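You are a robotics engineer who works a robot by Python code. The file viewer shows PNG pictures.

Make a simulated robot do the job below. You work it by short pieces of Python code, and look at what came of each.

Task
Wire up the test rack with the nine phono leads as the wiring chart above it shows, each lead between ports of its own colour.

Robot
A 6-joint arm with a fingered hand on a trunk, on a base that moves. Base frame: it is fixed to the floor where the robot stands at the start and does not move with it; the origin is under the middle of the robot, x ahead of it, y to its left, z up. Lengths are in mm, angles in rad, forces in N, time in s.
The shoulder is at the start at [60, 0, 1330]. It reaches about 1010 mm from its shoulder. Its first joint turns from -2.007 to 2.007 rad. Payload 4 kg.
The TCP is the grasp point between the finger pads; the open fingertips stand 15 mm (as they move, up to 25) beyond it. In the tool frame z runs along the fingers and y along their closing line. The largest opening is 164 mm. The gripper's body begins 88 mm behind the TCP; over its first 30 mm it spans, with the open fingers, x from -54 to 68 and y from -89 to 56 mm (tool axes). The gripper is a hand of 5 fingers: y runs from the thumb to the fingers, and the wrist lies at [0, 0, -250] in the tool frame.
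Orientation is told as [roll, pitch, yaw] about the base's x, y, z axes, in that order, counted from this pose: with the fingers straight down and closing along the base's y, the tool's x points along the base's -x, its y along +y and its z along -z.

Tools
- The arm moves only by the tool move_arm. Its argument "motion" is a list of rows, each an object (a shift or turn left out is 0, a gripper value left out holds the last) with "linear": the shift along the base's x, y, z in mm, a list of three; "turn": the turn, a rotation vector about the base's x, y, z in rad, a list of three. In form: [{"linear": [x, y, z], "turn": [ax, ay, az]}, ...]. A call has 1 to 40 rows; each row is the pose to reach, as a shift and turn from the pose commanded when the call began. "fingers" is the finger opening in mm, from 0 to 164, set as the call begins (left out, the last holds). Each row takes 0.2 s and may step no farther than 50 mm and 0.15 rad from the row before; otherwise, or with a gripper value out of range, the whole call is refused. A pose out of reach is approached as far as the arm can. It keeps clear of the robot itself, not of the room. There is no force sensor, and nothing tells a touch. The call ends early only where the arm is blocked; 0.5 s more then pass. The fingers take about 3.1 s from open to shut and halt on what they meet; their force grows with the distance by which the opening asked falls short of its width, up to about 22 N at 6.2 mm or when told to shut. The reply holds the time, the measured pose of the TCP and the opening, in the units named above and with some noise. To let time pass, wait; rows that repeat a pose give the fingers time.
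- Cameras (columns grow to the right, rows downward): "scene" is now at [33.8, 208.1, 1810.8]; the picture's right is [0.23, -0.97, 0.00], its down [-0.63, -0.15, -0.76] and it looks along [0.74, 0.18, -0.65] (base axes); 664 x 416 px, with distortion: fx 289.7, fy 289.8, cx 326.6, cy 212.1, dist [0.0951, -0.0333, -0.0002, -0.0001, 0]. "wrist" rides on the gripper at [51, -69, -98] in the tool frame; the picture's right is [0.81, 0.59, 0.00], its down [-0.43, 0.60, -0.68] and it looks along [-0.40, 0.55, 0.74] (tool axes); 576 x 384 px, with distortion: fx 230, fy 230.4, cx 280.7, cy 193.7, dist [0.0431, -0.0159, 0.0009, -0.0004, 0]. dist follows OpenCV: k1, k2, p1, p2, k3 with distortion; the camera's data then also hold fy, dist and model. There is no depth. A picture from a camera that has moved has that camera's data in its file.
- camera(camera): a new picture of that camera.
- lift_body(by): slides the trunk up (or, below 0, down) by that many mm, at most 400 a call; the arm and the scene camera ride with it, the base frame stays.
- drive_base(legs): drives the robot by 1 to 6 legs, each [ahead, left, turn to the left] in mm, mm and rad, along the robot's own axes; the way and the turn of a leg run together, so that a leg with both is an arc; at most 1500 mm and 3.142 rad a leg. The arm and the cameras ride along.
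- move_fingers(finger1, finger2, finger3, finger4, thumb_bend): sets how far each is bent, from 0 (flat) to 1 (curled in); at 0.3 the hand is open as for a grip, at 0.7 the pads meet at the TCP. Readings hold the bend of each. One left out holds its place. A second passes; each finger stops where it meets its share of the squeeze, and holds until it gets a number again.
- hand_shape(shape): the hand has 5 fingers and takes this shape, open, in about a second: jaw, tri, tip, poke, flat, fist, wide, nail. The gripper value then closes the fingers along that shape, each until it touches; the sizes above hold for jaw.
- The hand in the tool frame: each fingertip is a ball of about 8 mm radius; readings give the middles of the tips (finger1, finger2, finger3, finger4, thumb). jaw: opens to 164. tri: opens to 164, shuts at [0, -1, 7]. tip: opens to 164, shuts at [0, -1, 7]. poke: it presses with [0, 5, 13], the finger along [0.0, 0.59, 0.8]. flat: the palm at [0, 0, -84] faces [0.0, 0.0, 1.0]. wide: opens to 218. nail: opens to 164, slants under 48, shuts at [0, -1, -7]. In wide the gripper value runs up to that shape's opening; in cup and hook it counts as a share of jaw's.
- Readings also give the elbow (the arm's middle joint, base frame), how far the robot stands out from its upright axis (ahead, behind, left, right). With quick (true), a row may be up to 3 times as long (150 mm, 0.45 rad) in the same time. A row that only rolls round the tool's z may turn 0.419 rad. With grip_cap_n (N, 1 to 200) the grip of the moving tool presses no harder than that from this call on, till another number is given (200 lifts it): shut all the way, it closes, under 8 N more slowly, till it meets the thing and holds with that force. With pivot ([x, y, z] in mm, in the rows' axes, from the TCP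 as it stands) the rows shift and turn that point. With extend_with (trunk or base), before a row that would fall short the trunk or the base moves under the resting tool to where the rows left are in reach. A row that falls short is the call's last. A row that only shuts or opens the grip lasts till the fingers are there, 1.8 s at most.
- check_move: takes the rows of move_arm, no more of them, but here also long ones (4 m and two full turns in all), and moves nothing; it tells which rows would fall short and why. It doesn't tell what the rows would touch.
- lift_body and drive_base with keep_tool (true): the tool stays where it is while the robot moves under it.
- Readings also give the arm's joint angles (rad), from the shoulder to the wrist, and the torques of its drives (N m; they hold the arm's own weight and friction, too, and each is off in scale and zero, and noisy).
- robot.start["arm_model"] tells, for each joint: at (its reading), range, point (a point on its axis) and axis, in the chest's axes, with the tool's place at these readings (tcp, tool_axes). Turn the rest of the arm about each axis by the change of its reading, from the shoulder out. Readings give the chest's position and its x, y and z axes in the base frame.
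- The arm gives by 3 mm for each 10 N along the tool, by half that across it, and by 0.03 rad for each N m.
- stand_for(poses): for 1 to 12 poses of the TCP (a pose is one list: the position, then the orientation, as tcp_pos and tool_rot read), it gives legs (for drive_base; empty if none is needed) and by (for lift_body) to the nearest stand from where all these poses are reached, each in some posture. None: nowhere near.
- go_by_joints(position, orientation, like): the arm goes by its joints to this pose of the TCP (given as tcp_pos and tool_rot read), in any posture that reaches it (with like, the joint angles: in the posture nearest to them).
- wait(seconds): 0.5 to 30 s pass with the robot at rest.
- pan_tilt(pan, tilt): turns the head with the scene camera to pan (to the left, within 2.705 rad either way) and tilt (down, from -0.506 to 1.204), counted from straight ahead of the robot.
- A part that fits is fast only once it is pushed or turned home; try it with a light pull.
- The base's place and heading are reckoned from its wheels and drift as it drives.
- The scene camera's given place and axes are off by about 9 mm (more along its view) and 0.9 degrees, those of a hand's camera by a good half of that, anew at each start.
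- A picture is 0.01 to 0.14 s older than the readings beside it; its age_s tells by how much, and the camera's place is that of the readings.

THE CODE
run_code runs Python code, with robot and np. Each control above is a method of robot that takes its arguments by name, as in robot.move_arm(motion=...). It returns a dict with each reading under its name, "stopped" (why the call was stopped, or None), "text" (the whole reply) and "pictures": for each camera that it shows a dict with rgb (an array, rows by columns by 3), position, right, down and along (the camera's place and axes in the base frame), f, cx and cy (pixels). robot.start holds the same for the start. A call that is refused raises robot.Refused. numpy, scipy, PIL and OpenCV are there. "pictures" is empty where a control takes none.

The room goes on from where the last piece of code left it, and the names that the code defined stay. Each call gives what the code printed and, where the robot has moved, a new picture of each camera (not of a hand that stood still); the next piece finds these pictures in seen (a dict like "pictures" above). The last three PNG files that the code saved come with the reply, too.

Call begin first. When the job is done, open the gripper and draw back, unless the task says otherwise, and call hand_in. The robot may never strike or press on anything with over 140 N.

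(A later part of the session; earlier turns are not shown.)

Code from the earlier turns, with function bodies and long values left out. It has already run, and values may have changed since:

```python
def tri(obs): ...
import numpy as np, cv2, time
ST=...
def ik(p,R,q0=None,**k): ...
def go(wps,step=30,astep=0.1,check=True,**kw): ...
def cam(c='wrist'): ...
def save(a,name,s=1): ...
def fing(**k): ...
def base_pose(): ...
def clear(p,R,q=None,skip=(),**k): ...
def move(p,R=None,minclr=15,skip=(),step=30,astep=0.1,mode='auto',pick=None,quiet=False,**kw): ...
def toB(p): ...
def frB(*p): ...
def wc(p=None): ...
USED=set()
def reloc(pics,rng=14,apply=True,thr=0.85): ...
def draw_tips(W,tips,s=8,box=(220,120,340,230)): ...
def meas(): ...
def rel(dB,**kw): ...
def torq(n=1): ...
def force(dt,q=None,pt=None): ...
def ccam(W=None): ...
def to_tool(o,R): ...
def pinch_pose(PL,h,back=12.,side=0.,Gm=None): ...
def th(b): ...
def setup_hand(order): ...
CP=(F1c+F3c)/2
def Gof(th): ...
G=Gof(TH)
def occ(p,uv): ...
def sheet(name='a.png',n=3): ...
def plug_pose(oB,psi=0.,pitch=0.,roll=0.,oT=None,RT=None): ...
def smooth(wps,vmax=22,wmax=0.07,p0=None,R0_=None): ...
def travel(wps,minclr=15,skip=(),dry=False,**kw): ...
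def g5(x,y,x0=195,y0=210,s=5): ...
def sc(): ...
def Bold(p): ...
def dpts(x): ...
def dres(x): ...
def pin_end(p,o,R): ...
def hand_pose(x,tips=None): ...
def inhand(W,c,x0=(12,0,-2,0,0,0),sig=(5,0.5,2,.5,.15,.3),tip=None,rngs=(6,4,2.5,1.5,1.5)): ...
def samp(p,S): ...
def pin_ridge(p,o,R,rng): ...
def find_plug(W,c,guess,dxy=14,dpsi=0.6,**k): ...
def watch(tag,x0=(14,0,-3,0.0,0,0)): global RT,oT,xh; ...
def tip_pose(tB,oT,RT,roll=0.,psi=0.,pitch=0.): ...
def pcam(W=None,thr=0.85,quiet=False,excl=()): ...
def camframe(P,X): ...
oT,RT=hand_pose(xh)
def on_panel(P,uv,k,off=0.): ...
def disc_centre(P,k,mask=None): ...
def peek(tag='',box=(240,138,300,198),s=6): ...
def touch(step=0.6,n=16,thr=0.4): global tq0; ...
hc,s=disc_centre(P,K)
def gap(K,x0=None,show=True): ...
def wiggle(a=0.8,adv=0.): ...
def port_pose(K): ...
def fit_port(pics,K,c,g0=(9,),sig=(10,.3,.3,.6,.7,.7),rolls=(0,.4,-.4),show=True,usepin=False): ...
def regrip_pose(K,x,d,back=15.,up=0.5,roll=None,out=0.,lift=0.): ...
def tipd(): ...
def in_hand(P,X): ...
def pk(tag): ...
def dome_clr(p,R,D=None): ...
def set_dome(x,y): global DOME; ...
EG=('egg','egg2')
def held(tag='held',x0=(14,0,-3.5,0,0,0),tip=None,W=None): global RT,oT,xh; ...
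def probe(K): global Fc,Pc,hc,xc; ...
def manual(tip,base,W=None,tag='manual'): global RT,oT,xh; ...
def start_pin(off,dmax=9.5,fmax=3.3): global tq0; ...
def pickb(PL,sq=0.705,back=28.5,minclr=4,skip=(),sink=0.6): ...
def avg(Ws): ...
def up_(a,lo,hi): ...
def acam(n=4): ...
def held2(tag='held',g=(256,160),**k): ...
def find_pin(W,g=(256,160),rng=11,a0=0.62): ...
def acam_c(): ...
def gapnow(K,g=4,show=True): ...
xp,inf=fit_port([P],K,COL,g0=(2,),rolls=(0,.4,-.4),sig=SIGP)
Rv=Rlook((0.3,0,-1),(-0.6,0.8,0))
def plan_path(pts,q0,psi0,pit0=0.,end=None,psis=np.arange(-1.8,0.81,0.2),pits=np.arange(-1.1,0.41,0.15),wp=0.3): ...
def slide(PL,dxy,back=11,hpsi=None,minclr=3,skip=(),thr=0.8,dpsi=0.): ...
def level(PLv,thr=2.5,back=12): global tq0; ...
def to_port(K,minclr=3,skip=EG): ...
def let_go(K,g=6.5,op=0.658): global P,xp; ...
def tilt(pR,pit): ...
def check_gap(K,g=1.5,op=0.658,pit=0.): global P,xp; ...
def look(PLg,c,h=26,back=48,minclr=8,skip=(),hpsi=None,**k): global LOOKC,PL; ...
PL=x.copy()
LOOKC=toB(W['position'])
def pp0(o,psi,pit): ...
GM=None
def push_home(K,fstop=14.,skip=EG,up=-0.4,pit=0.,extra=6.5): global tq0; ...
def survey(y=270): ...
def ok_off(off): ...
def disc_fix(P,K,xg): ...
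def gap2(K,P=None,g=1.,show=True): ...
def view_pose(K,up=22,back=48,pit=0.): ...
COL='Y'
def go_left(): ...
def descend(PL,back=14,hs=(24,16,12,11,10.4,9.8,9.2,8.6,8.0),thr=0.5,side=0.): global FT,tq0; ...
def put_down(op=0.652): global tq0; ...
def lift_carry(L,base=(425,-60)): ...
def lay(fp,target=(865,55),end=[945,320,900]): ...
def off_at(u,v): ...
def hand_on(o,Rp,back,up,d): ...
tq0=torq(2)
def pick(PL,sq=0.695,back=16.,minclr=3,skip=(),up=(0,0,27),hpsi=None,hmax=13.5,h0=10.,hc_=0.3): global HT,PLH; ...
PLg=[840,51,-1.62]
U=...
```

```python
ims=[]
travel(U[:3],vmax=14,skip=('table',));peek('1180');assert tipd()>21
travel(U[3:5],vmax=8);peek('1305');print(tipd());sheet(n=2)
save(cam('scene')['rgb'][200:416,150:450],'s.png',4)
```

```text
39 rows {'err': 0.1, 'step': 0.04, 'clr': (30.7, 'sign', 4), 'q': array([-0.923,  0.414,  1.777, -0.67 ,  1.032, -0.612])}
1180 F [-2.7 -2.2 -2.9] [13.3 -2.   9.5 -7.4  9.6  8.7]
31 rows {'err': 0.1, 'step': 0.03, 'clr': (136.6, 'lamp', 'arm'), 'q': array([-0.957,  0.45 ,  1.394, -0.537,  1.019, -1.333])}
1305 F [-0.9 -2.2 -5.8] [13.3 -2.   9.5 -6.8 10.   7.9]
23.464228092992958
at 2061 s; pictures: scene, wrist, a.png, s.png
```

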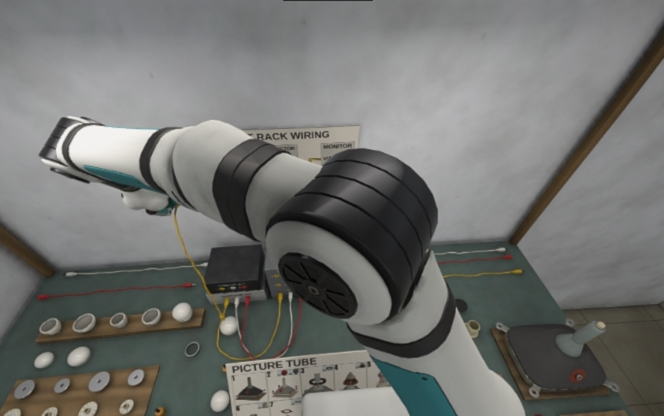

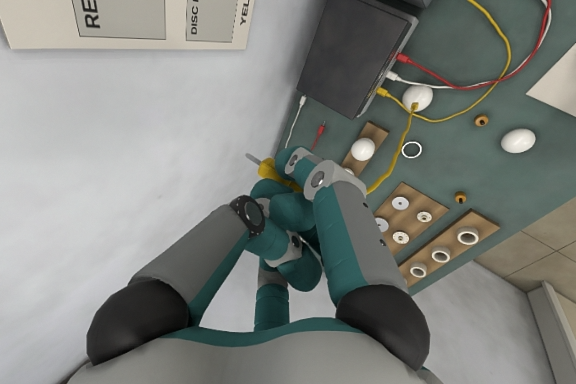

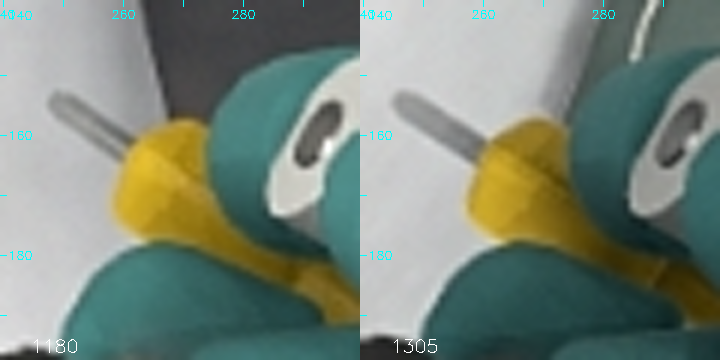

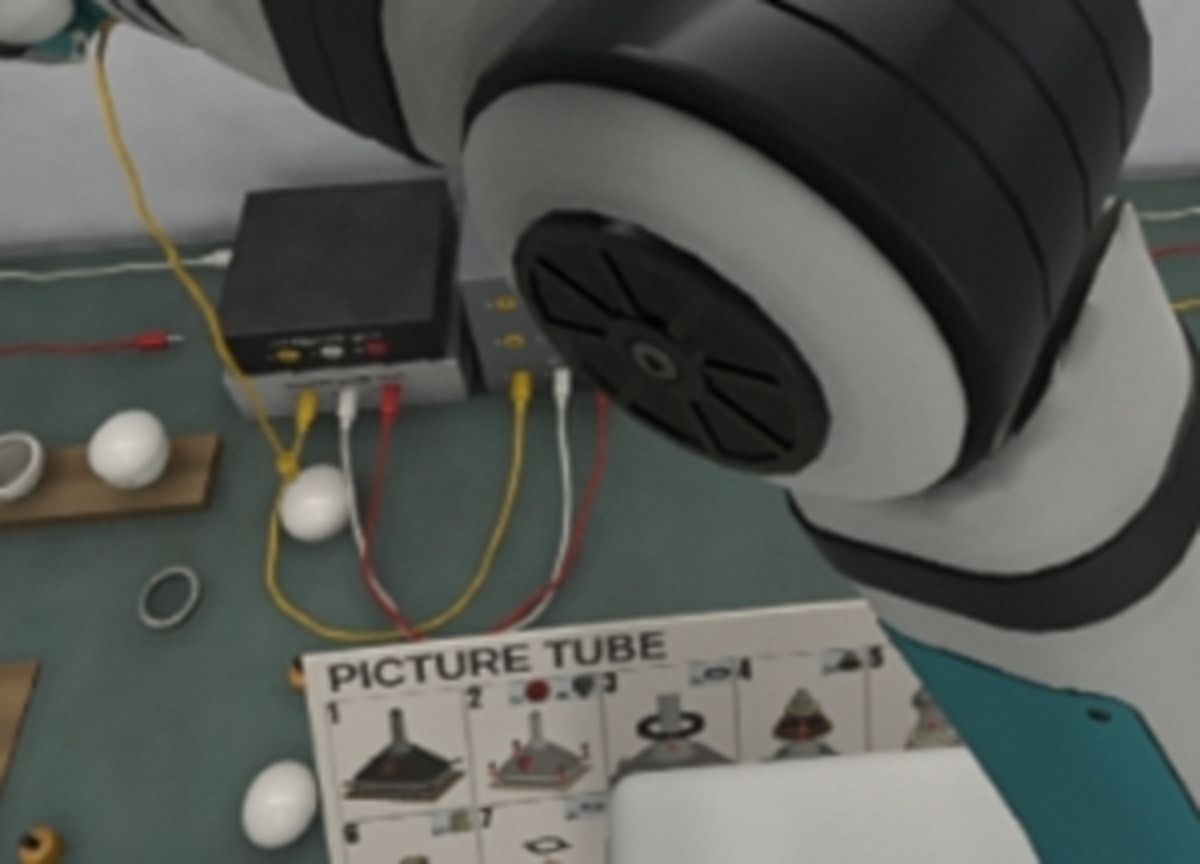

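```python
ims=[]
Wc=ccam();S=sc();X,e=tri([(Wc,415,106),(S,222,316)]);print(toB(X),e)
assert toB(X)[2]>828
travel(U[5:],vmax=12);torq(2);peek('strip');assert tipd()>21
save(cam('scene')['rgb'][200:416,250:550],'s.png',3)
```

```text
[899.159 448.004 843.64 ] [1.6, 1.6]
42 rows {'err': 0.1, 'step': 0.03, 'clr': (119.8, 'lamp', 'arm'), 'q': array([-0.352, -0.147,  2.017, -0.43 ,  1.21 , -1.018])}
strip F [-4.   0.  -1.1] [13.3 -2.   9.5 -6.8 10.   7.9]
at 2073 s; pictures: scene, wrist, s.png
```

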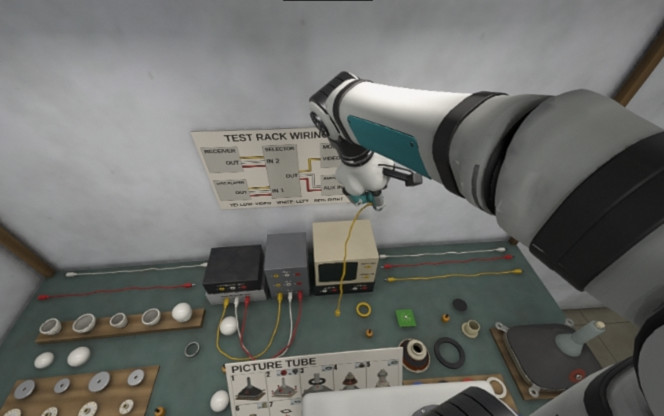

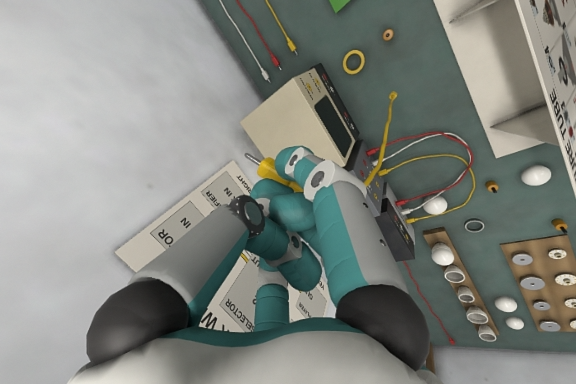

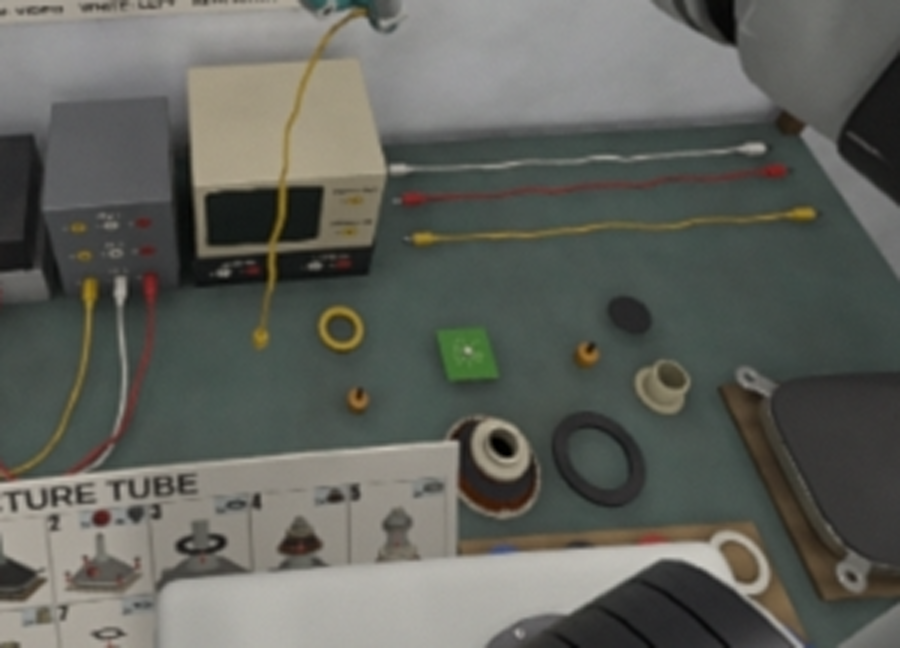

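```python
ims=[]
Wc=ccam();S=sc();X,e=tri([(Wc,393,95),(S,337,313)]);fp=toB(X);print(fp,e)
def lay(fp,target=(865,75),end=[945,320,900]):
    cur=toB(ST.cmdp+ST.cmdR@(CP+12*G[:,0]-3*G[:,2]));o=fp-cur;print('offset',o.round())
    x,y=target[0]-o[0],target[1]-o[1]-15;zt=760+25-o[2]
    x=min(x,922)
    L=[plug_pose([x,y,min(1350,cur[2])],-1.0,-0.25),plug_pose([x,y,zt+14],-1.0,-0.25),plug_pose([x+5,y+60,zt-26],-0.9,-0.2),plug_pose([925,y+205,zt-155],-0.5,-0.1),plug_pose(end,-0.3,0)]
    travel(L,vmax=16);peek('laid');print(tipd())
lay(fp)
travel([plug_pose([934,333,792],-0.4,0)],minclr=5,vmax=12)
held2(g=(250,157));sheet(n=2)
print('pitch/yaw',G.T@RT[:,0])
```

```text
[863.899  77.195 879.187] [2.4, 2.4]
offset [ -41.   77. -451.]
43 rows {'err': 0.0, 'step': 0.04, 'clr': (43.4, 'left', 14), 'q': array([-0.94 ,  0.981,  1.754, -1.353,  0.639, -0.05 ])}
laid F [-1.5 -2.2 -0.9] [14.7 -1.6  8.4 -6.8  9.   8. ]
23.974361305361192
15 rows {'err': 0.0, 'step': 0.03, 'clr': (18.5, 'sign', 'arm'), 'q': array([-0.978,  1.277,  1.499, -1.295,  0.678,  0.039])}
pin [245.  152.9] {'s': 0.087, 'amp': 0.117, 'rms': 1.88, 'ang': 0.58}
held [18.95 -0.11 -3.68  0.17 -0.07 -0.08] [19.14 -0.43 -4.72  0.2  -0.03  0.25] {'n': 35, 'inl': 31, 'med': 0.2, 'pin': 0, 'po': np.float64(0.0)} tip px [246.6 153.9]
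pitch/yaw [ 0.98  -0.074  0.184]
at 2087 s; pictures: scene, wrist, a.png
```

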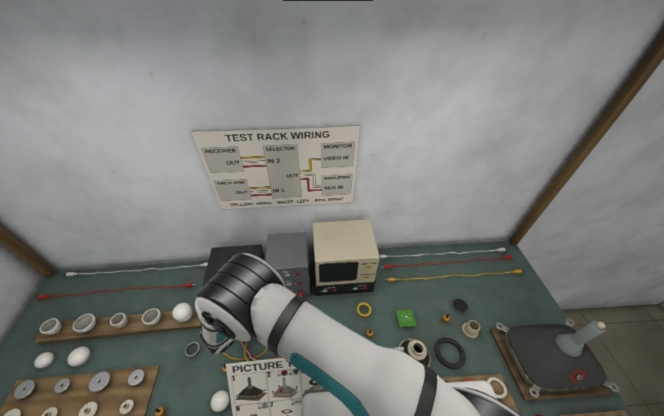

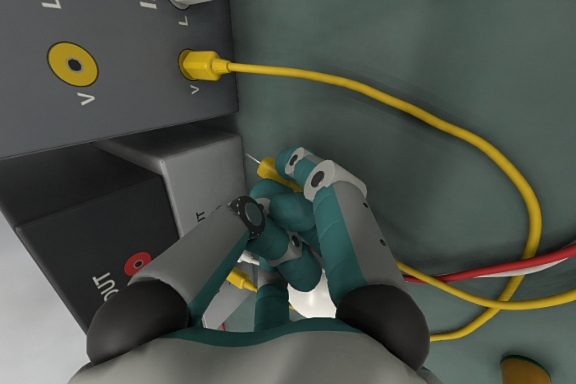

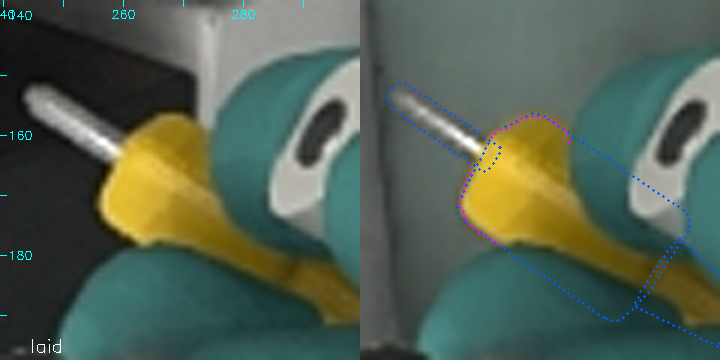

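```python
ims=[];K='recY'
travel([tip_pose([955,335,850],oT,RT,psi=-0.35),tip_pose([965,400,885],oT,RT,psi=-0.1),tip_pose([974,458,875],oT,RT)],minclr=4,skip=EG,vmax=10)
peek('there');to_port(K);off=probe(K)
def level_err(off):
    c=toB(ST.cmdp+ST.cmdR@ST.tips[[0,2]].mean(0))+Pc['d']-[0,off[1],off[2]];return (c-hc-[0,0,4.5])[1:]
print('level err',level_err(off).round(1));sheet(n=2)
```

```text
24 rows {'err': 0.1, 'step': 0.07, 'clr': (19.4, 'sign', 'arm'), 'q': array([-0.962,  1.113,  1.414, -0.916,  0.465, -0.821])}
there F [-0.9 -3.  -4.8] [14.7 -1.6  8.4 -6.8  9.   8. ]
pnp ['recR', 'recW', 'recY'] [-1.9 -2.3  1.6 -1.  -0.1  2.1] res 0.16
contact after 4.2 [-2.04 -0.3   0.57]
disc [ 0.  -0.6  1.1] 0.81 tip px [247.7 154.7] offset [-1.6  3.4  3.1] model [-1.6  1.7  5.2]
level err [-2.   2.3]
at 2102 s; pictures: scene, wrist, a.png
```

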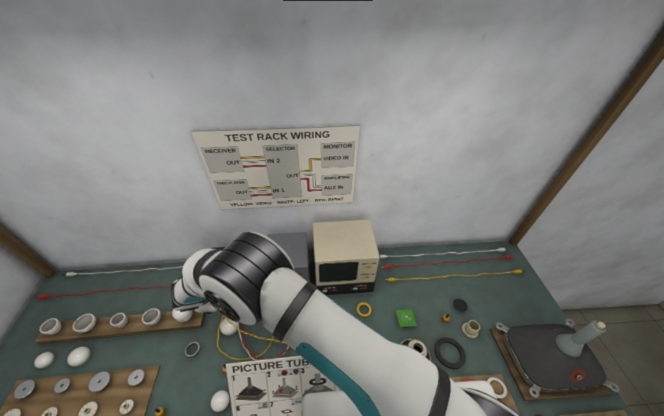

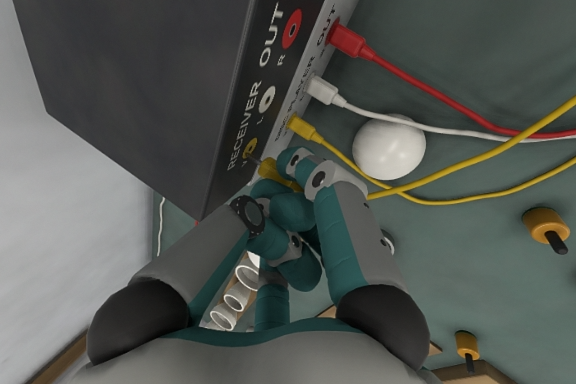

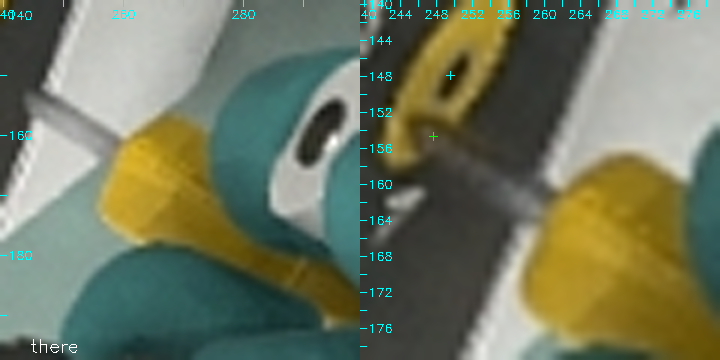

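```python
ims=[];print(off_at(246.7,154.3))
d,F=start_pin(np.array([0,2.1,4.8]),dmax=10,fmax=3.6);sheet(n=4)
```

```text
offset [-1.6  2.1  5. ]
[-1.65   2.1    5.022]
2.6 F [-0.3 -0.2 -0.3] [14.7 -1.6  8.4 -7.4  9.7  8. ]
5.1 F [-1.1 -0.2  0.3] [14.7 -1.6  8.4 -5.7 10.6  7.9]
6.6 F [-2.9 -0.   1.1] [13.5 -2.3  9.2 -5.7 10.6  7.9]
8.1 F [-1.9 -0.2  0.5] [15.8 -2.5  9.  -5.7 10.6  7.9]
0.2:[-0.   0.1  0. ] 1.4:[-0.   0.   0.1] 2.6:[-0.3 -0.2 -0.3] 3.6:[-1.9 -0.1  0.7] 4.6:[-2.8 -0.1  0.9] 5.1:[-1.1 -0.2  0.3] 6.1:[-3.1 -0.3  1. ] 6.6:[-4.5 -0.1  1.7] 6.6:[-2.9 -0.   1.1] 7.1:[-4.6 -0.2  1. ] 7.1:[-1.  -0.   0.1] 8.1:[-1.9 -0.2  0.5] 9.1:[-4.2 -0.2  1.5] 9.1:[-2.   0.3  1.2] 10.1:[-3.8  0.6  1.3]
10.1 F [-3.2  0.6  0.6] [14.7 -1.1  8.3 -5.7 10.6  7.9]
at 2141 s; pictures: scene, wrist, a.png
```

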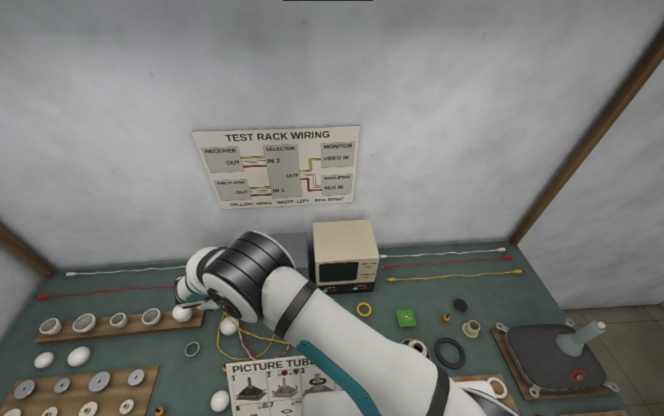

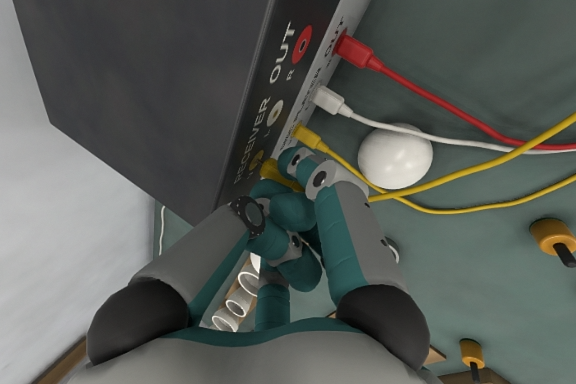

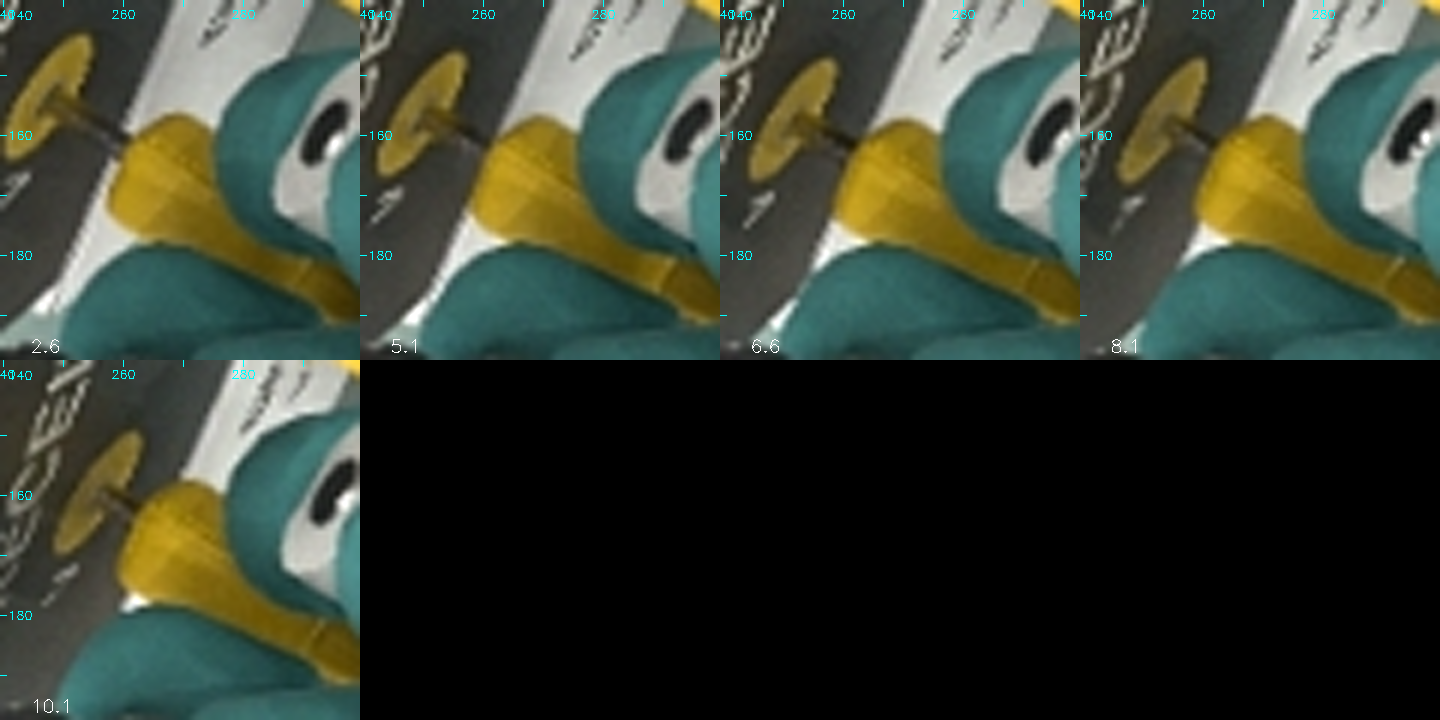

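```python
ims=[]
let_go(K)
if 4.5<xp[0]<9.3: push_home(K);check_gap(K)
sheet(n=3)
```

```text
open F [ 0.2 -0.  -0.3] [ 17.2  -6.4   7.1 -10.6  15.6   7. ]
pnp ['recR', 'recW'] [-2.3 -2.4  0.3 -1.1  0.1  0.9] res 0.1
gap fit [ 5.61  0.01  0.01 -0.07 -0.11  0.1 ] {'n': 59, 'inl': 33, 'med': 0.53, 'pin': 0, 'po': np.float64(0.0)} d [-2.3 -2.4  0.3]
shut F [-4.3 -0.6  1.4] [ 9.3 -3.3  8.8 -6.1  7.8  8.4]
1.5:[-8.5 -1.1  3.1] 2.5:[-10.1  -1.    3.2] 3.5:[-10.   -1.1   3.5] 4.5:[-10.8  -2.    3. ] 5.5:[-11.2  -1.1   3.2] 6.5:[-12.2  -1.1   4.4] 7.5:[-11.4  -0.7   4. ] 8.5:[-12.6  -1.    4.7] 8.9:[-10.7  -1.5   5. ] 9.9:[-12.7  -1.2   5. ] 10.3:[-14.5  -0.2   6.7] 10.7:[-13.9  -0.7   5.1] 11.1:[-14.5  -1.2   5.3] 11.5:[-15.   -0.9   6.4] tipd 18.9 lat [-1.5  1.5]
end F [-14.2  -0.9   5. ] [ 9.9 -0.9  6.4 -5.2 10.4  8. ]
pnp ['recR', 'recW'] [ 0.1 -2.8  0.3 -1.1 -0.   1.1] res 0.1
GAP recY [ 0.24 -0.01 -0.01  0.01  0.43  0.54] {'n': 40, 'inl': 40, 'med': 0.37, 'pin': 0, 'po': np.float64(0.0)} d [ 0.1 -2.8  0.3]
at 2191 s; pictures: scene, wrist, a.png
```

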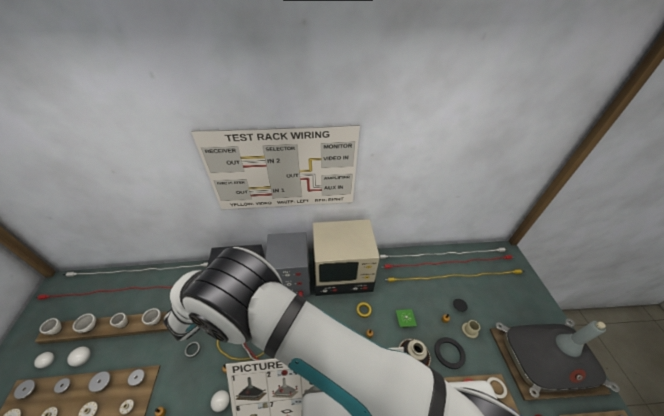

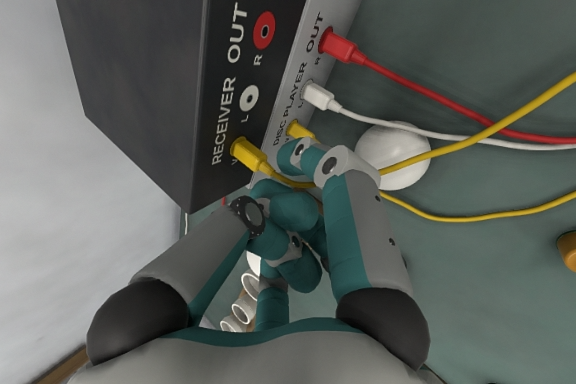

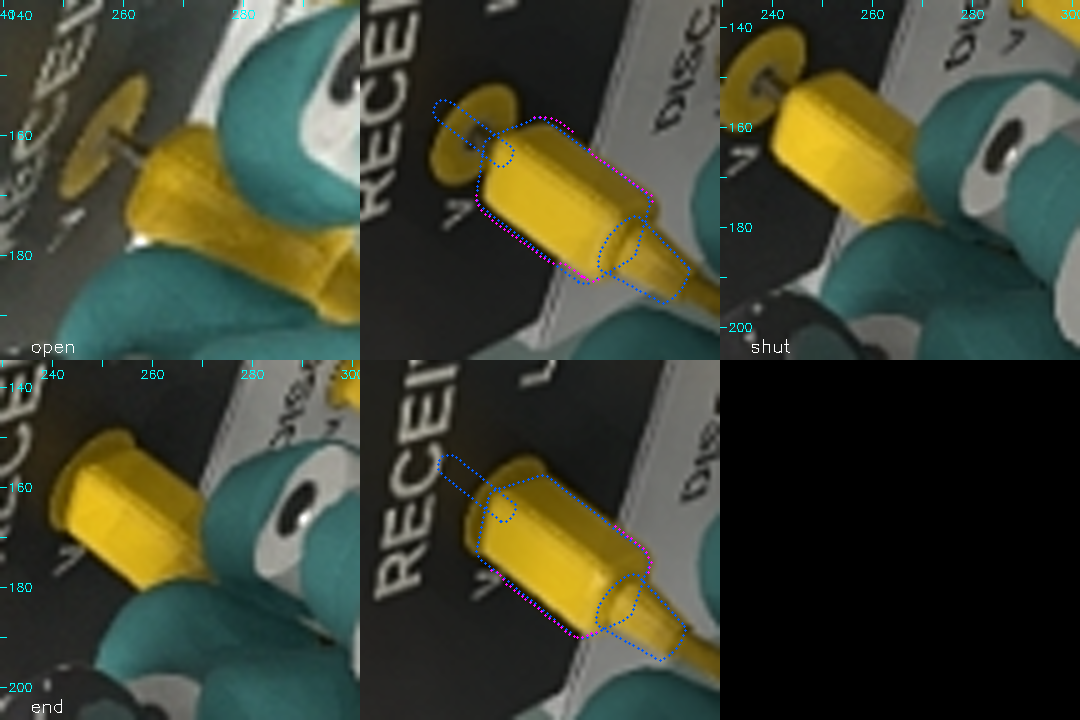

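```python
USED.add(K);W1=survey()
```

```text
at 2198 s; pictures: scene, wrist, b.png
```

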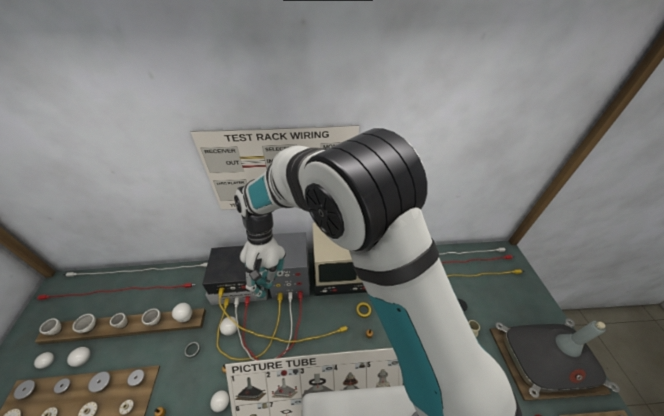

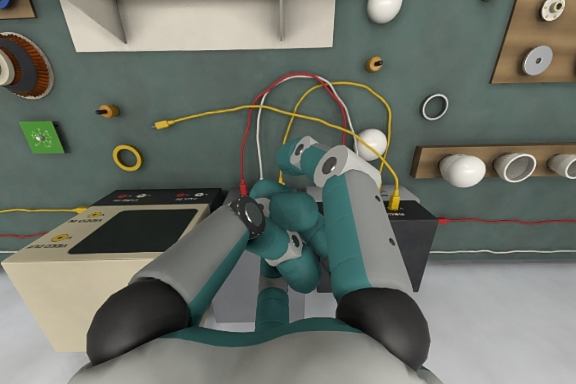

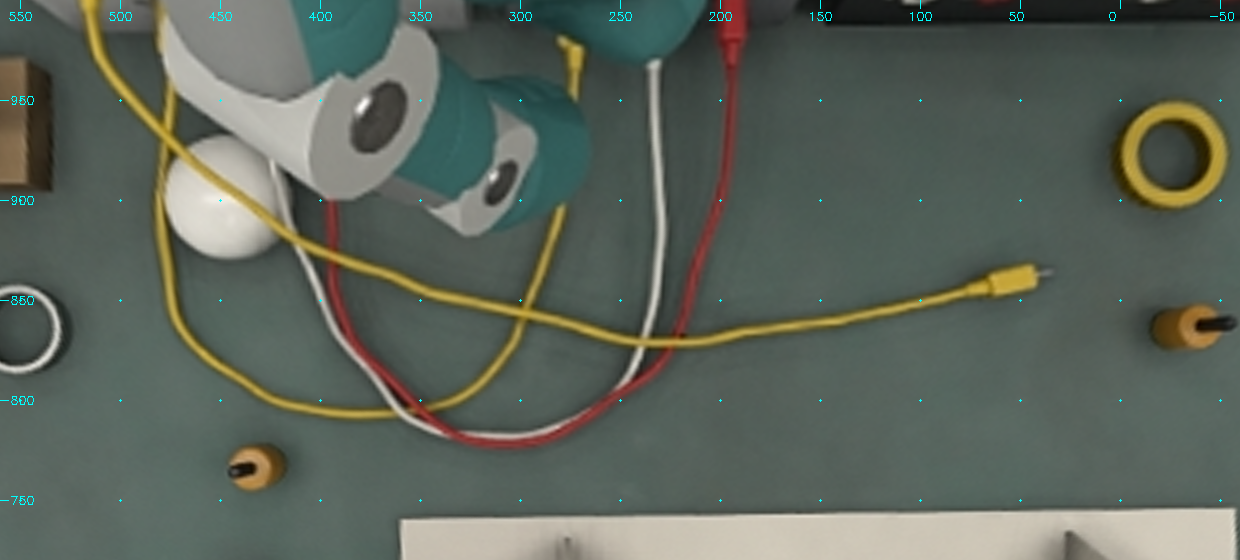

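```python
ims=[];K='in2Y'
def fetch(PLg,**k):
    fing(finger1=0.648,finger3=0.648)
    move(*pinch_pose(PLg,110,48),minclr=10,quiet=True)
    look(PLg,COL);pick(PL,**k);inf=held2(g=(252,157));a=G.T@RT[:,0];print('pitch/yaw',a.round(2))
    return tipd()>22.3 and inf['s']>0.06 and abs(a[1])<0.2 and abs(a[2])<0.2
def arrive(K):
    global off
    peek('there');to_port(K);off=probe(K);print('level err',level_err(off).round(1))
if fetch([862,43,-1.35]):
    travel([tip_pose([890,60,870],oT,RT,psi=-1.15),tip_pose([945,160,905],oT,RT,psi=-0.55),tip_pose([970,255,895],oT,RT,psi=-0.05),tip_pose([975,270,870],oT,RT)],minclr=4,skip=EG,vmax=12)
    arrive(K)
sheet(n=4)
```

```text
plug [860.98  43.66  -1.34] {'n': 74, 'inl': 69, 'med': 0.19, 'pin': 0, 'po': np.float64(0.0), 's': 0.63}
touch at 8.6 [0.2 0.7 1.9]
down F [-0.1  1.2  2.7] [ 18.5  -5.2   5.6 -12.   15.6   5.7]
shift [ 0.9 -0.6]
before shut [ 0.2 -0.1 -0.3]
shut F [-1.   1.9  3.2] [10.4 -5.4  9.3 -7.6  8.8  9.4]
up F [-0.4  0.3  0.5] [12.  -4.   8.5 -7.3 10.3  8.9]
tipd 24.0
pin [251.5 155.1] {'s': 0.122, 'amp': 0.139, 'rms': 0.77, 'ang': 0.66}
held [15.31 -0.08 -3.82  0.02 -0.03 -0.1 ] [15.57 -0.09 -4.37  0.02  0.   -0.25] {'n': 19, 'inl': 19, 'med': 0.18, 'pin': 0, 'po': np.float64(0.0)} tip px [252.8 156.1]
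pitch/yaw [1.   0.01 0.02]
31 rows {'err': 0.1, 'step': 0.07, 'clr': (32.6, 'table', 15), 'q': array([-0.796,  0.962,  1.953, -2.049,  0.508,  0.29 ])}
there F [-2.5 -2.   2. ] [12.  -4.   8.5 -7.3 10.3  8.9]
pnp ['outW', 'outY', 'in2R', 'in2W', 'in2Y'] [-0.8 -2.4 -0.7  5.7  3.4 -1.7] res 0.54
contact after 4.8 [-0.47  0.05  0.31]
disc [ 0.  -0.5 -0.5] 0.83 tip px [252.9 156.1] offset [-1.6  2.7  6.8] model [-2.7  1.2  8.7]
level err [-0.4  1.7]
at 2242 s; pictures: scene, wrist, a.png
```

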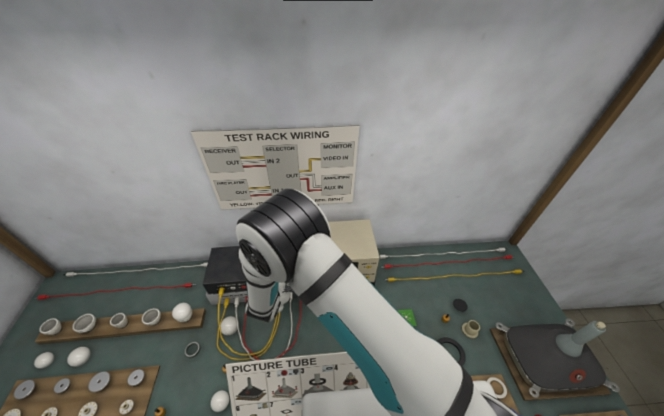

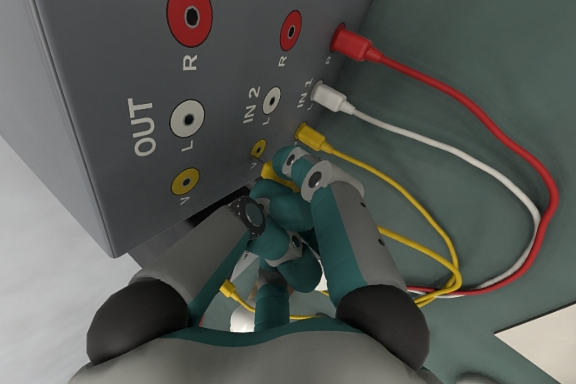

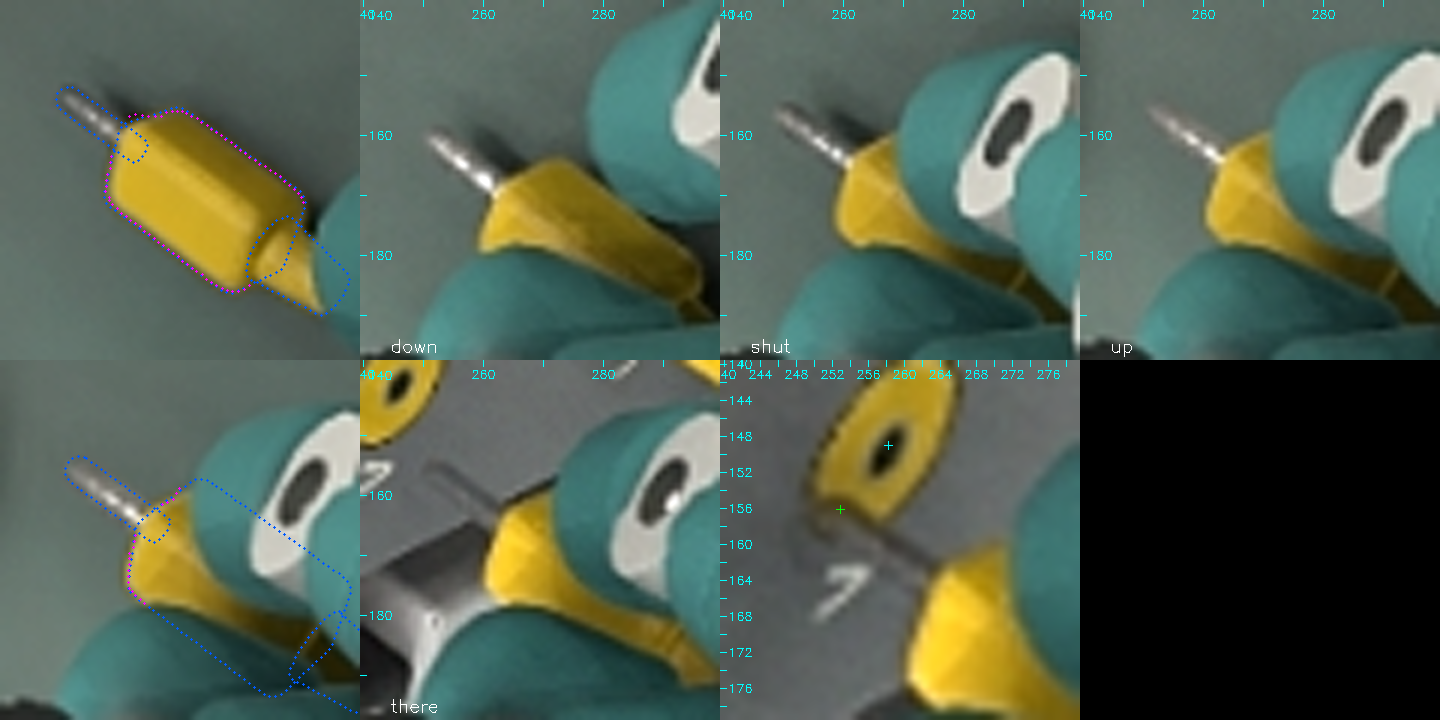

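```python
ims=[];d,F=start_pin(np.array([0,2.0,7.8]),dmax=10,fmax=3.6);sheet(n=4)
```

```text
1.8 F [-0.7 -0.4  0.7] [12.7 -2.8  8.8 -7.3 10.3  8.9]
4.8 F [-1.6  0.2  0.4] [11.8 -3.8  7.9 -6.8 10.4  7.9]
7.3 F [-3.1  0.2  0.8] [11.8 -3.8  7.9 -7.7 10.4  8.3]
8.8 F [-2.2 -0.1  0.5] [11.8 -3.8  7.9 -6.7  8.6  7.3]
-0.6:[ 0.3 -0.1 -0.5] 0.6:[ 0.1 -0.1 -0.4] 1.8:[-0.6 -0.6  0. ] 2.8:[-0.1 -0.3  0. ] 3.8:[-1.4  0.5  0.5] 4.8:[-1.6  0.2  0.4] 5.8:[-2.7 -0.1  1. ] 6.3:[-1.9 -0.2  0.1] 7.3:[-2.8  0.6  0.8] 7.8:[-2.3  0.4  0.8] 8.3:[-2.4  0.4  0.6] 8.8:[-2.2 -0.1  0.5] 9.3:[-1.   0.5  0.1] 10.3:[-1.5 -1.1 -0.9]
10.3 F [-2.3  0.2  0.9] [11.8 -3.8  7.9 -8.8  8.8  7.7]
at 2278 s; pictures: scene, wrist, a.png
```

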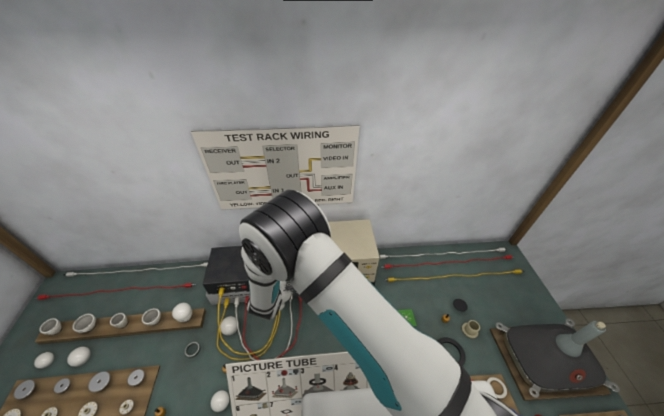

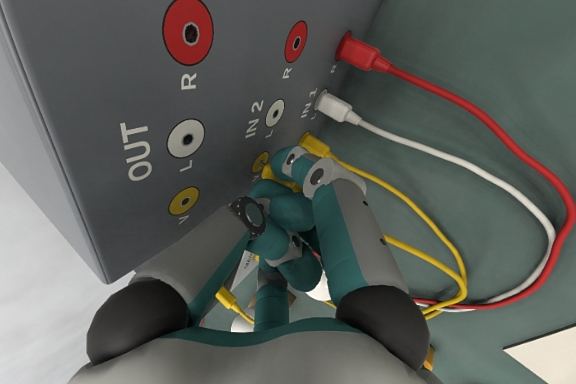

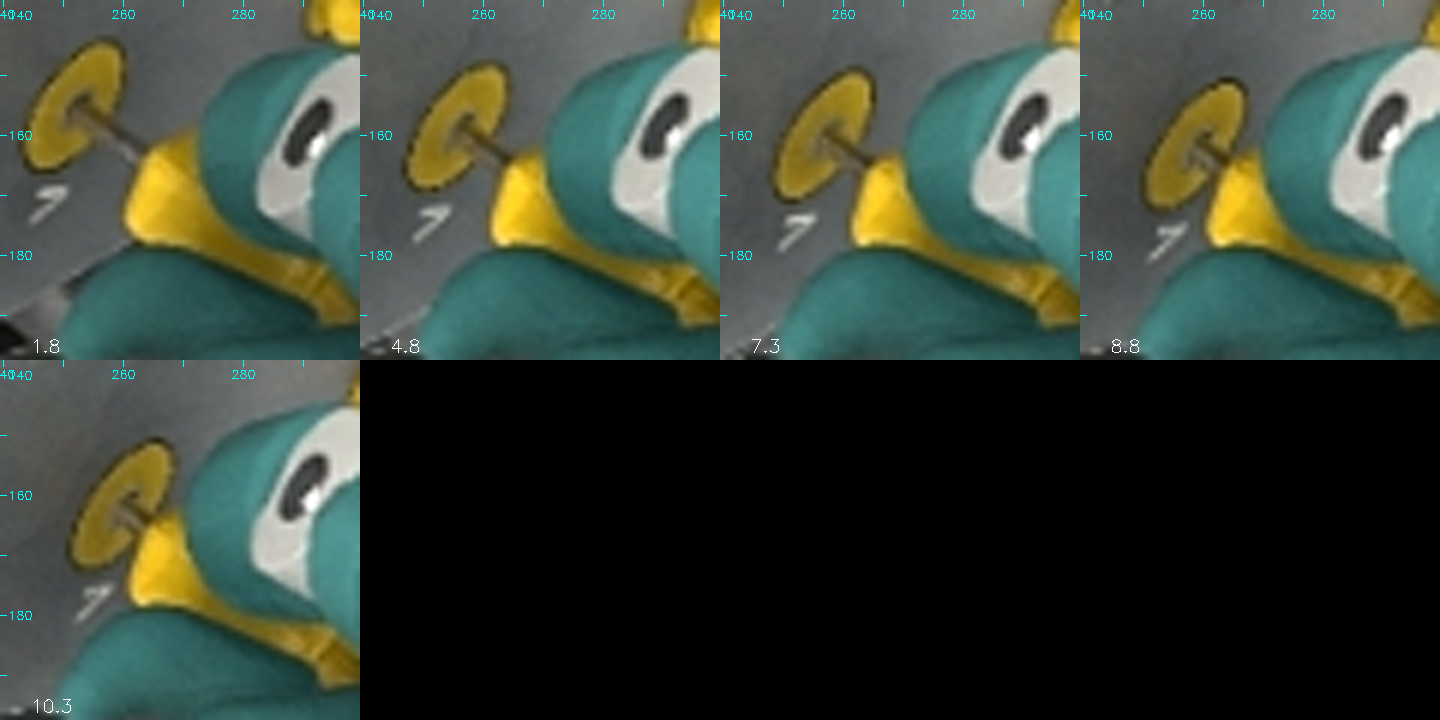

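```python
ims=[]
def finish(K,op=0.66,pit=0.):
    let_go(K,op=op)
    if 4.0<xp[0]<9.3:
        push_home(K,pit=pit);check_gap(K,op=op,pit=pit)
        if xp[0]<2.0:USED.add(K)
    sheet(n=3);print(sorted(USED))
finish(K)
```

```text
open F [ 0.1 -0.  -0.3] [ 15.   -5.2   6.9 -10.   13.2   6.9]
pnp ['outW', 'outY', 'in2R', 'in2W'] [-0.9 -2.8  0.6 -0.5  2.  -0.3] res 0.66
gap fit [ 6.88  0.   -0.   -0.03 -0.07  0.29] {'n': 70, 'inl': 65, 'med': 0.24, 'pin': 0, 'po': np.float64(0.0)} d [-0.9 -2.8  0.6]
shut F [-3.8 -0.1  2.6] [ 8.7 -3.1  8.1 -5.6  6.9  8.5]
1.5:[-2.9 -0.2  0.7] 3.0:[-4.5 -0.3  0.7] 4.5:[-7.7 -0.   1.7] 5.5:[-6.8  0.2  0.8] 7.0:[-8.3  0.2  2.7] 8.0:[-6.8 -0.   1.1] 9.5:[-6.3 -0.6  0.3] 11.0:[-4.3 -1.8  2. ] 12.5:[-7.1 -1.7  1.5] 13.5:[-7.6 -0.5  2.7] tipd 17.4 lat [-0.9 -0.7]
end F [-7.6 -0.5  2.7] [ 9.7  2.1  7.8 -5.7 10.1  8. ]
pnp ['outW', 'outY', 'in2R', 'in2W'] [-2.1 -2.1  0.6  0.   2.1 -0.2] res 0.64
GAP in2Y [ 1.67  0.   -0.   -0.16 -0.18  0.08] {'n': 55, 'inl': 43, 'med': 0.33, 'pin': 0, 'po': np.float64(0.0)} d [-2.1 -2.1  0.6]
['disR', 'disW', 'disY', 'in1R', 'in1W', 'in1Y', 'in2Y', 'recY']
at 2318 s; pictures: scene, wrist, a.png
```

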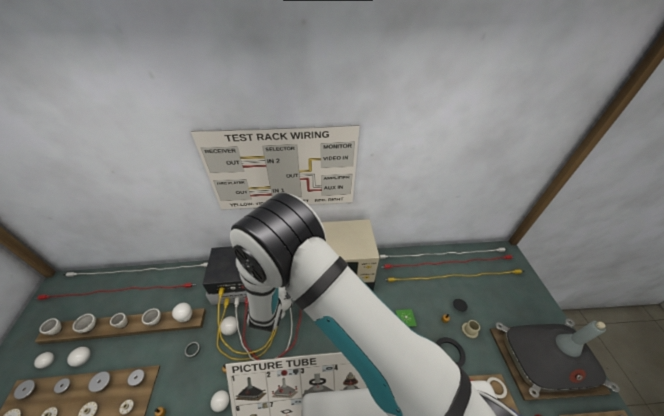

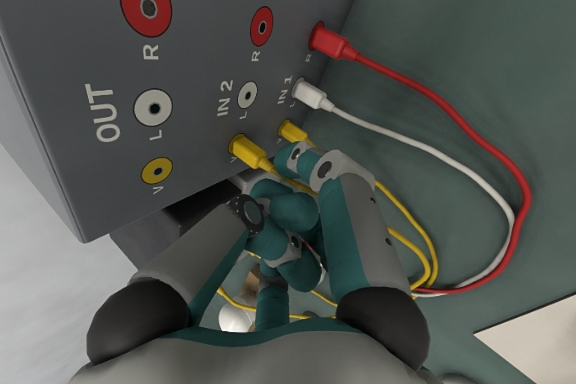

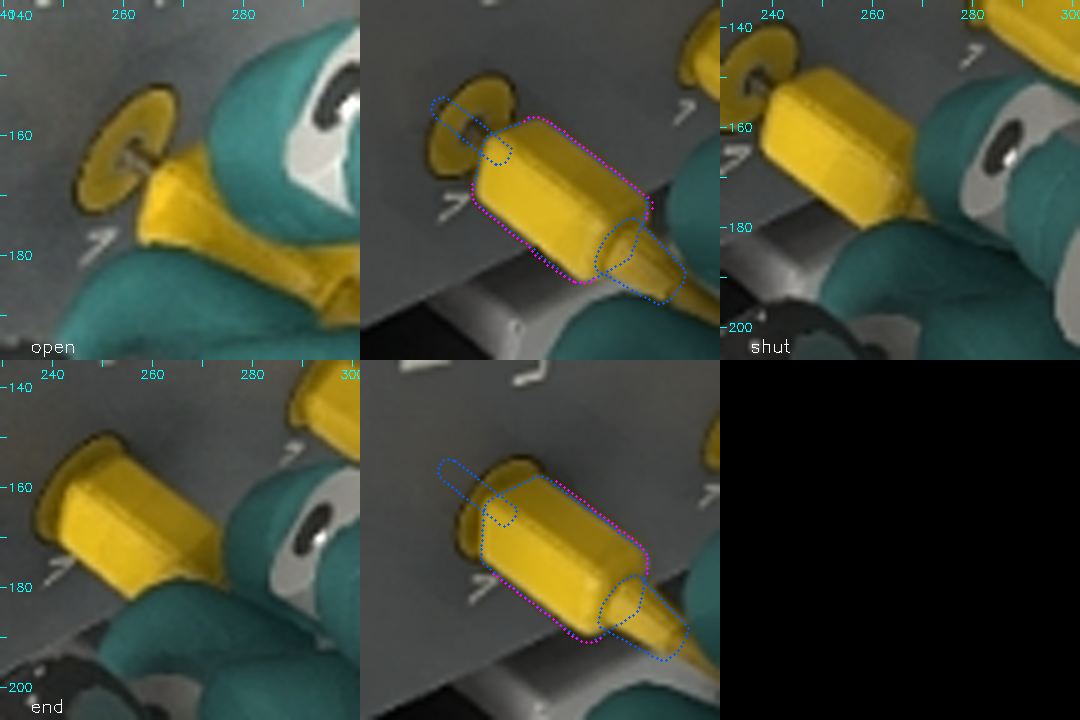

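```python
ims=[];gap2(K);push_home(K,extra=7.5);check_gap(K,op=0.66);gap2(K);sheet(n=3)
```

```text
GAP in2Y raw 1.67 fixed [ 1.7   0.   -0.   -0.17 -0.03  0.22] inl 48 disc [-0.27 -0.08  8.11] 46 0.09
shut F [-3.9 -0.4  2.2] [ 7.8 -2.5  7.5 -6.2  7.3  8.2]
1.5:[-4.1  0.1  0.6] 3.0:[-5.9  0.1  1.1] 4.5:[-6.1 -0.8  1. ] 6.0:[-9.9  0.   0.7] 7.0:[-7.  -0.6 -0.3] 8.0:[-8.2 -0.9  0.1] 9.0:[-12.2  -1.5  -0.6] 10.0:[-13.4  -1.   -0.5] tipd 16.9 lat [-0.8 -1.2]
end F [-13.4  -1.   -0.5] [ 6.9 -2.7  6.9 -4.4  9.9  6.9]
pnp ['outW', 'outY', 'in2R', 'in2W'] [-2.2 -2.5 -0.3 -0.4  2.1 -0.2] res 0.65
GAP in2Y [ 1.39 -0.   -0.01 -0.17 -0.05  0.19] {'n': 54, 'inl': 48, 'med': 0.3, 'pin': 0, 'po': np.float64(0.0)} d [-2.2 -2.5 -0.3]
GAP in2Y raw 1.38 fixed [ 1.39 -0.   -0.01 -0.17  0.07  0.29] inl 48 disc [-0.17 -0.12  8.1 ] 45 0.11
at 2347 s; pictures: scene, wrist, a.png
```

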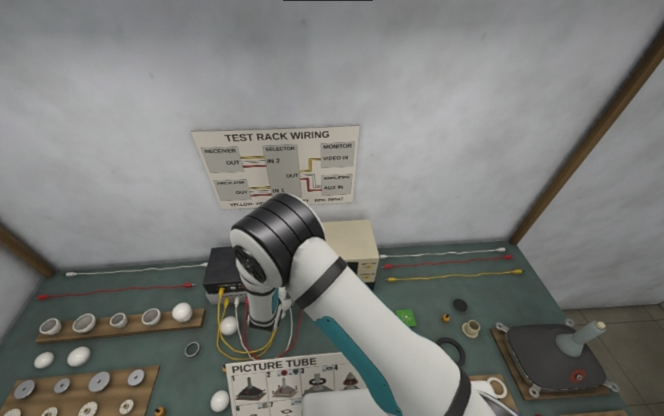

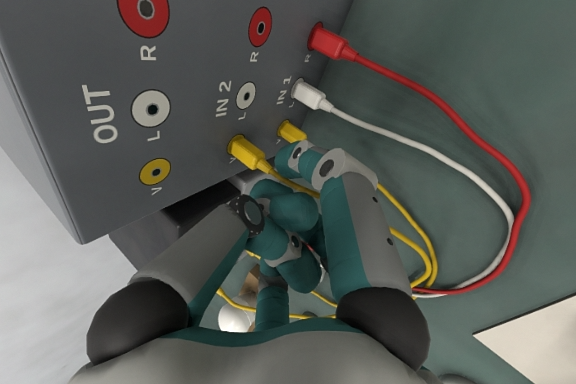

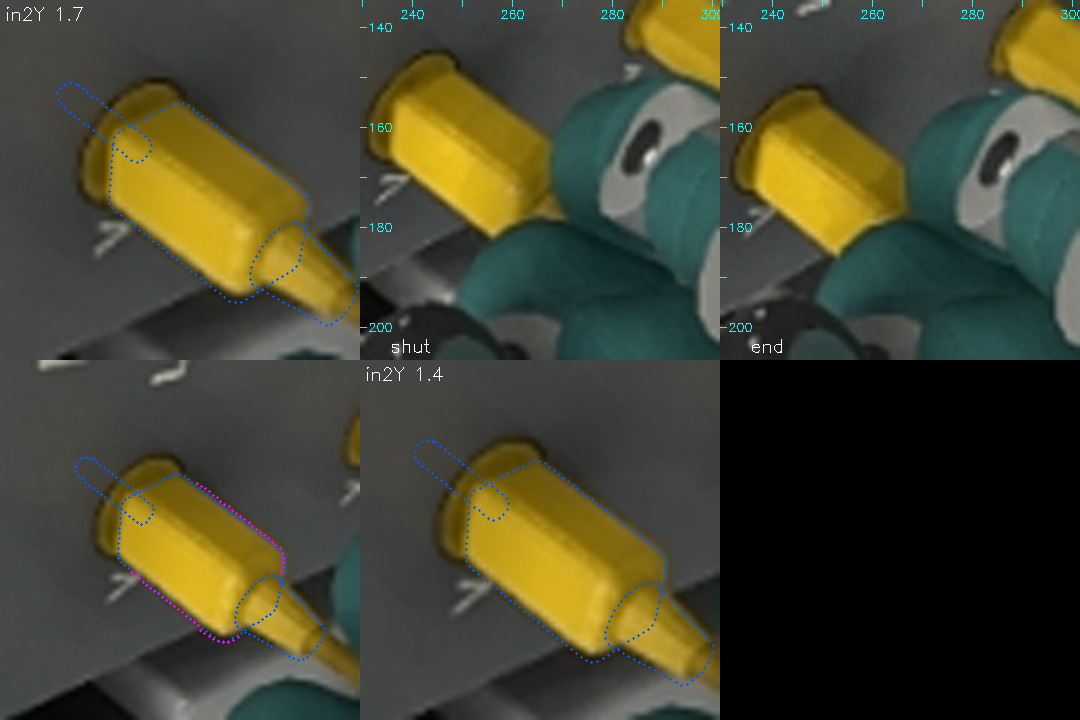

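```python
ims=[];COL='W'
rel([-10,0,50],step=15);rel([-25,0,100],step=25)
fing(finger1=0.652,finger3=0.652)
go_left()
PLg=[1162,560,-1.57]
move(*pinch_pose([1162,572,-0.95],110,48),minclr=8)
look(PLg,'W',h=34,hpsi=-1.0,back=50,minclr=5);sheet(n=1)
for hp_ in (-0.8,-0.9,-1.0):
    c=PL[:2]-14*np.array([np.cos(PL[2]),np.sin(PL[2])]);print(hp_,[clear(*pinch_pose([c[0]+dx,c[1],hp_],18,0),skip=sk) for dx,sk in ((0,('table','left')),(0,('table','wall')),(-38,('table',)))])
```

```text
base [442.82  556.844   0.019] None
Traceback (most recent call last):
  File "code208", line 4, in <module>
    go_left()
    ~~~~~~~^^
  File "code178", line 6, in go_left
    move(frB(900,400,1080),Rv,minclr=10,quiet=True)
    ~~~~^^^^^^^^^^^^^^^^^^^^^^^^^^^^^^^^^^^^^^^^^^^
Refused: row 1 steps farther than a row can; nothing moved
at 2360 s; pictures: scene, wrist
```

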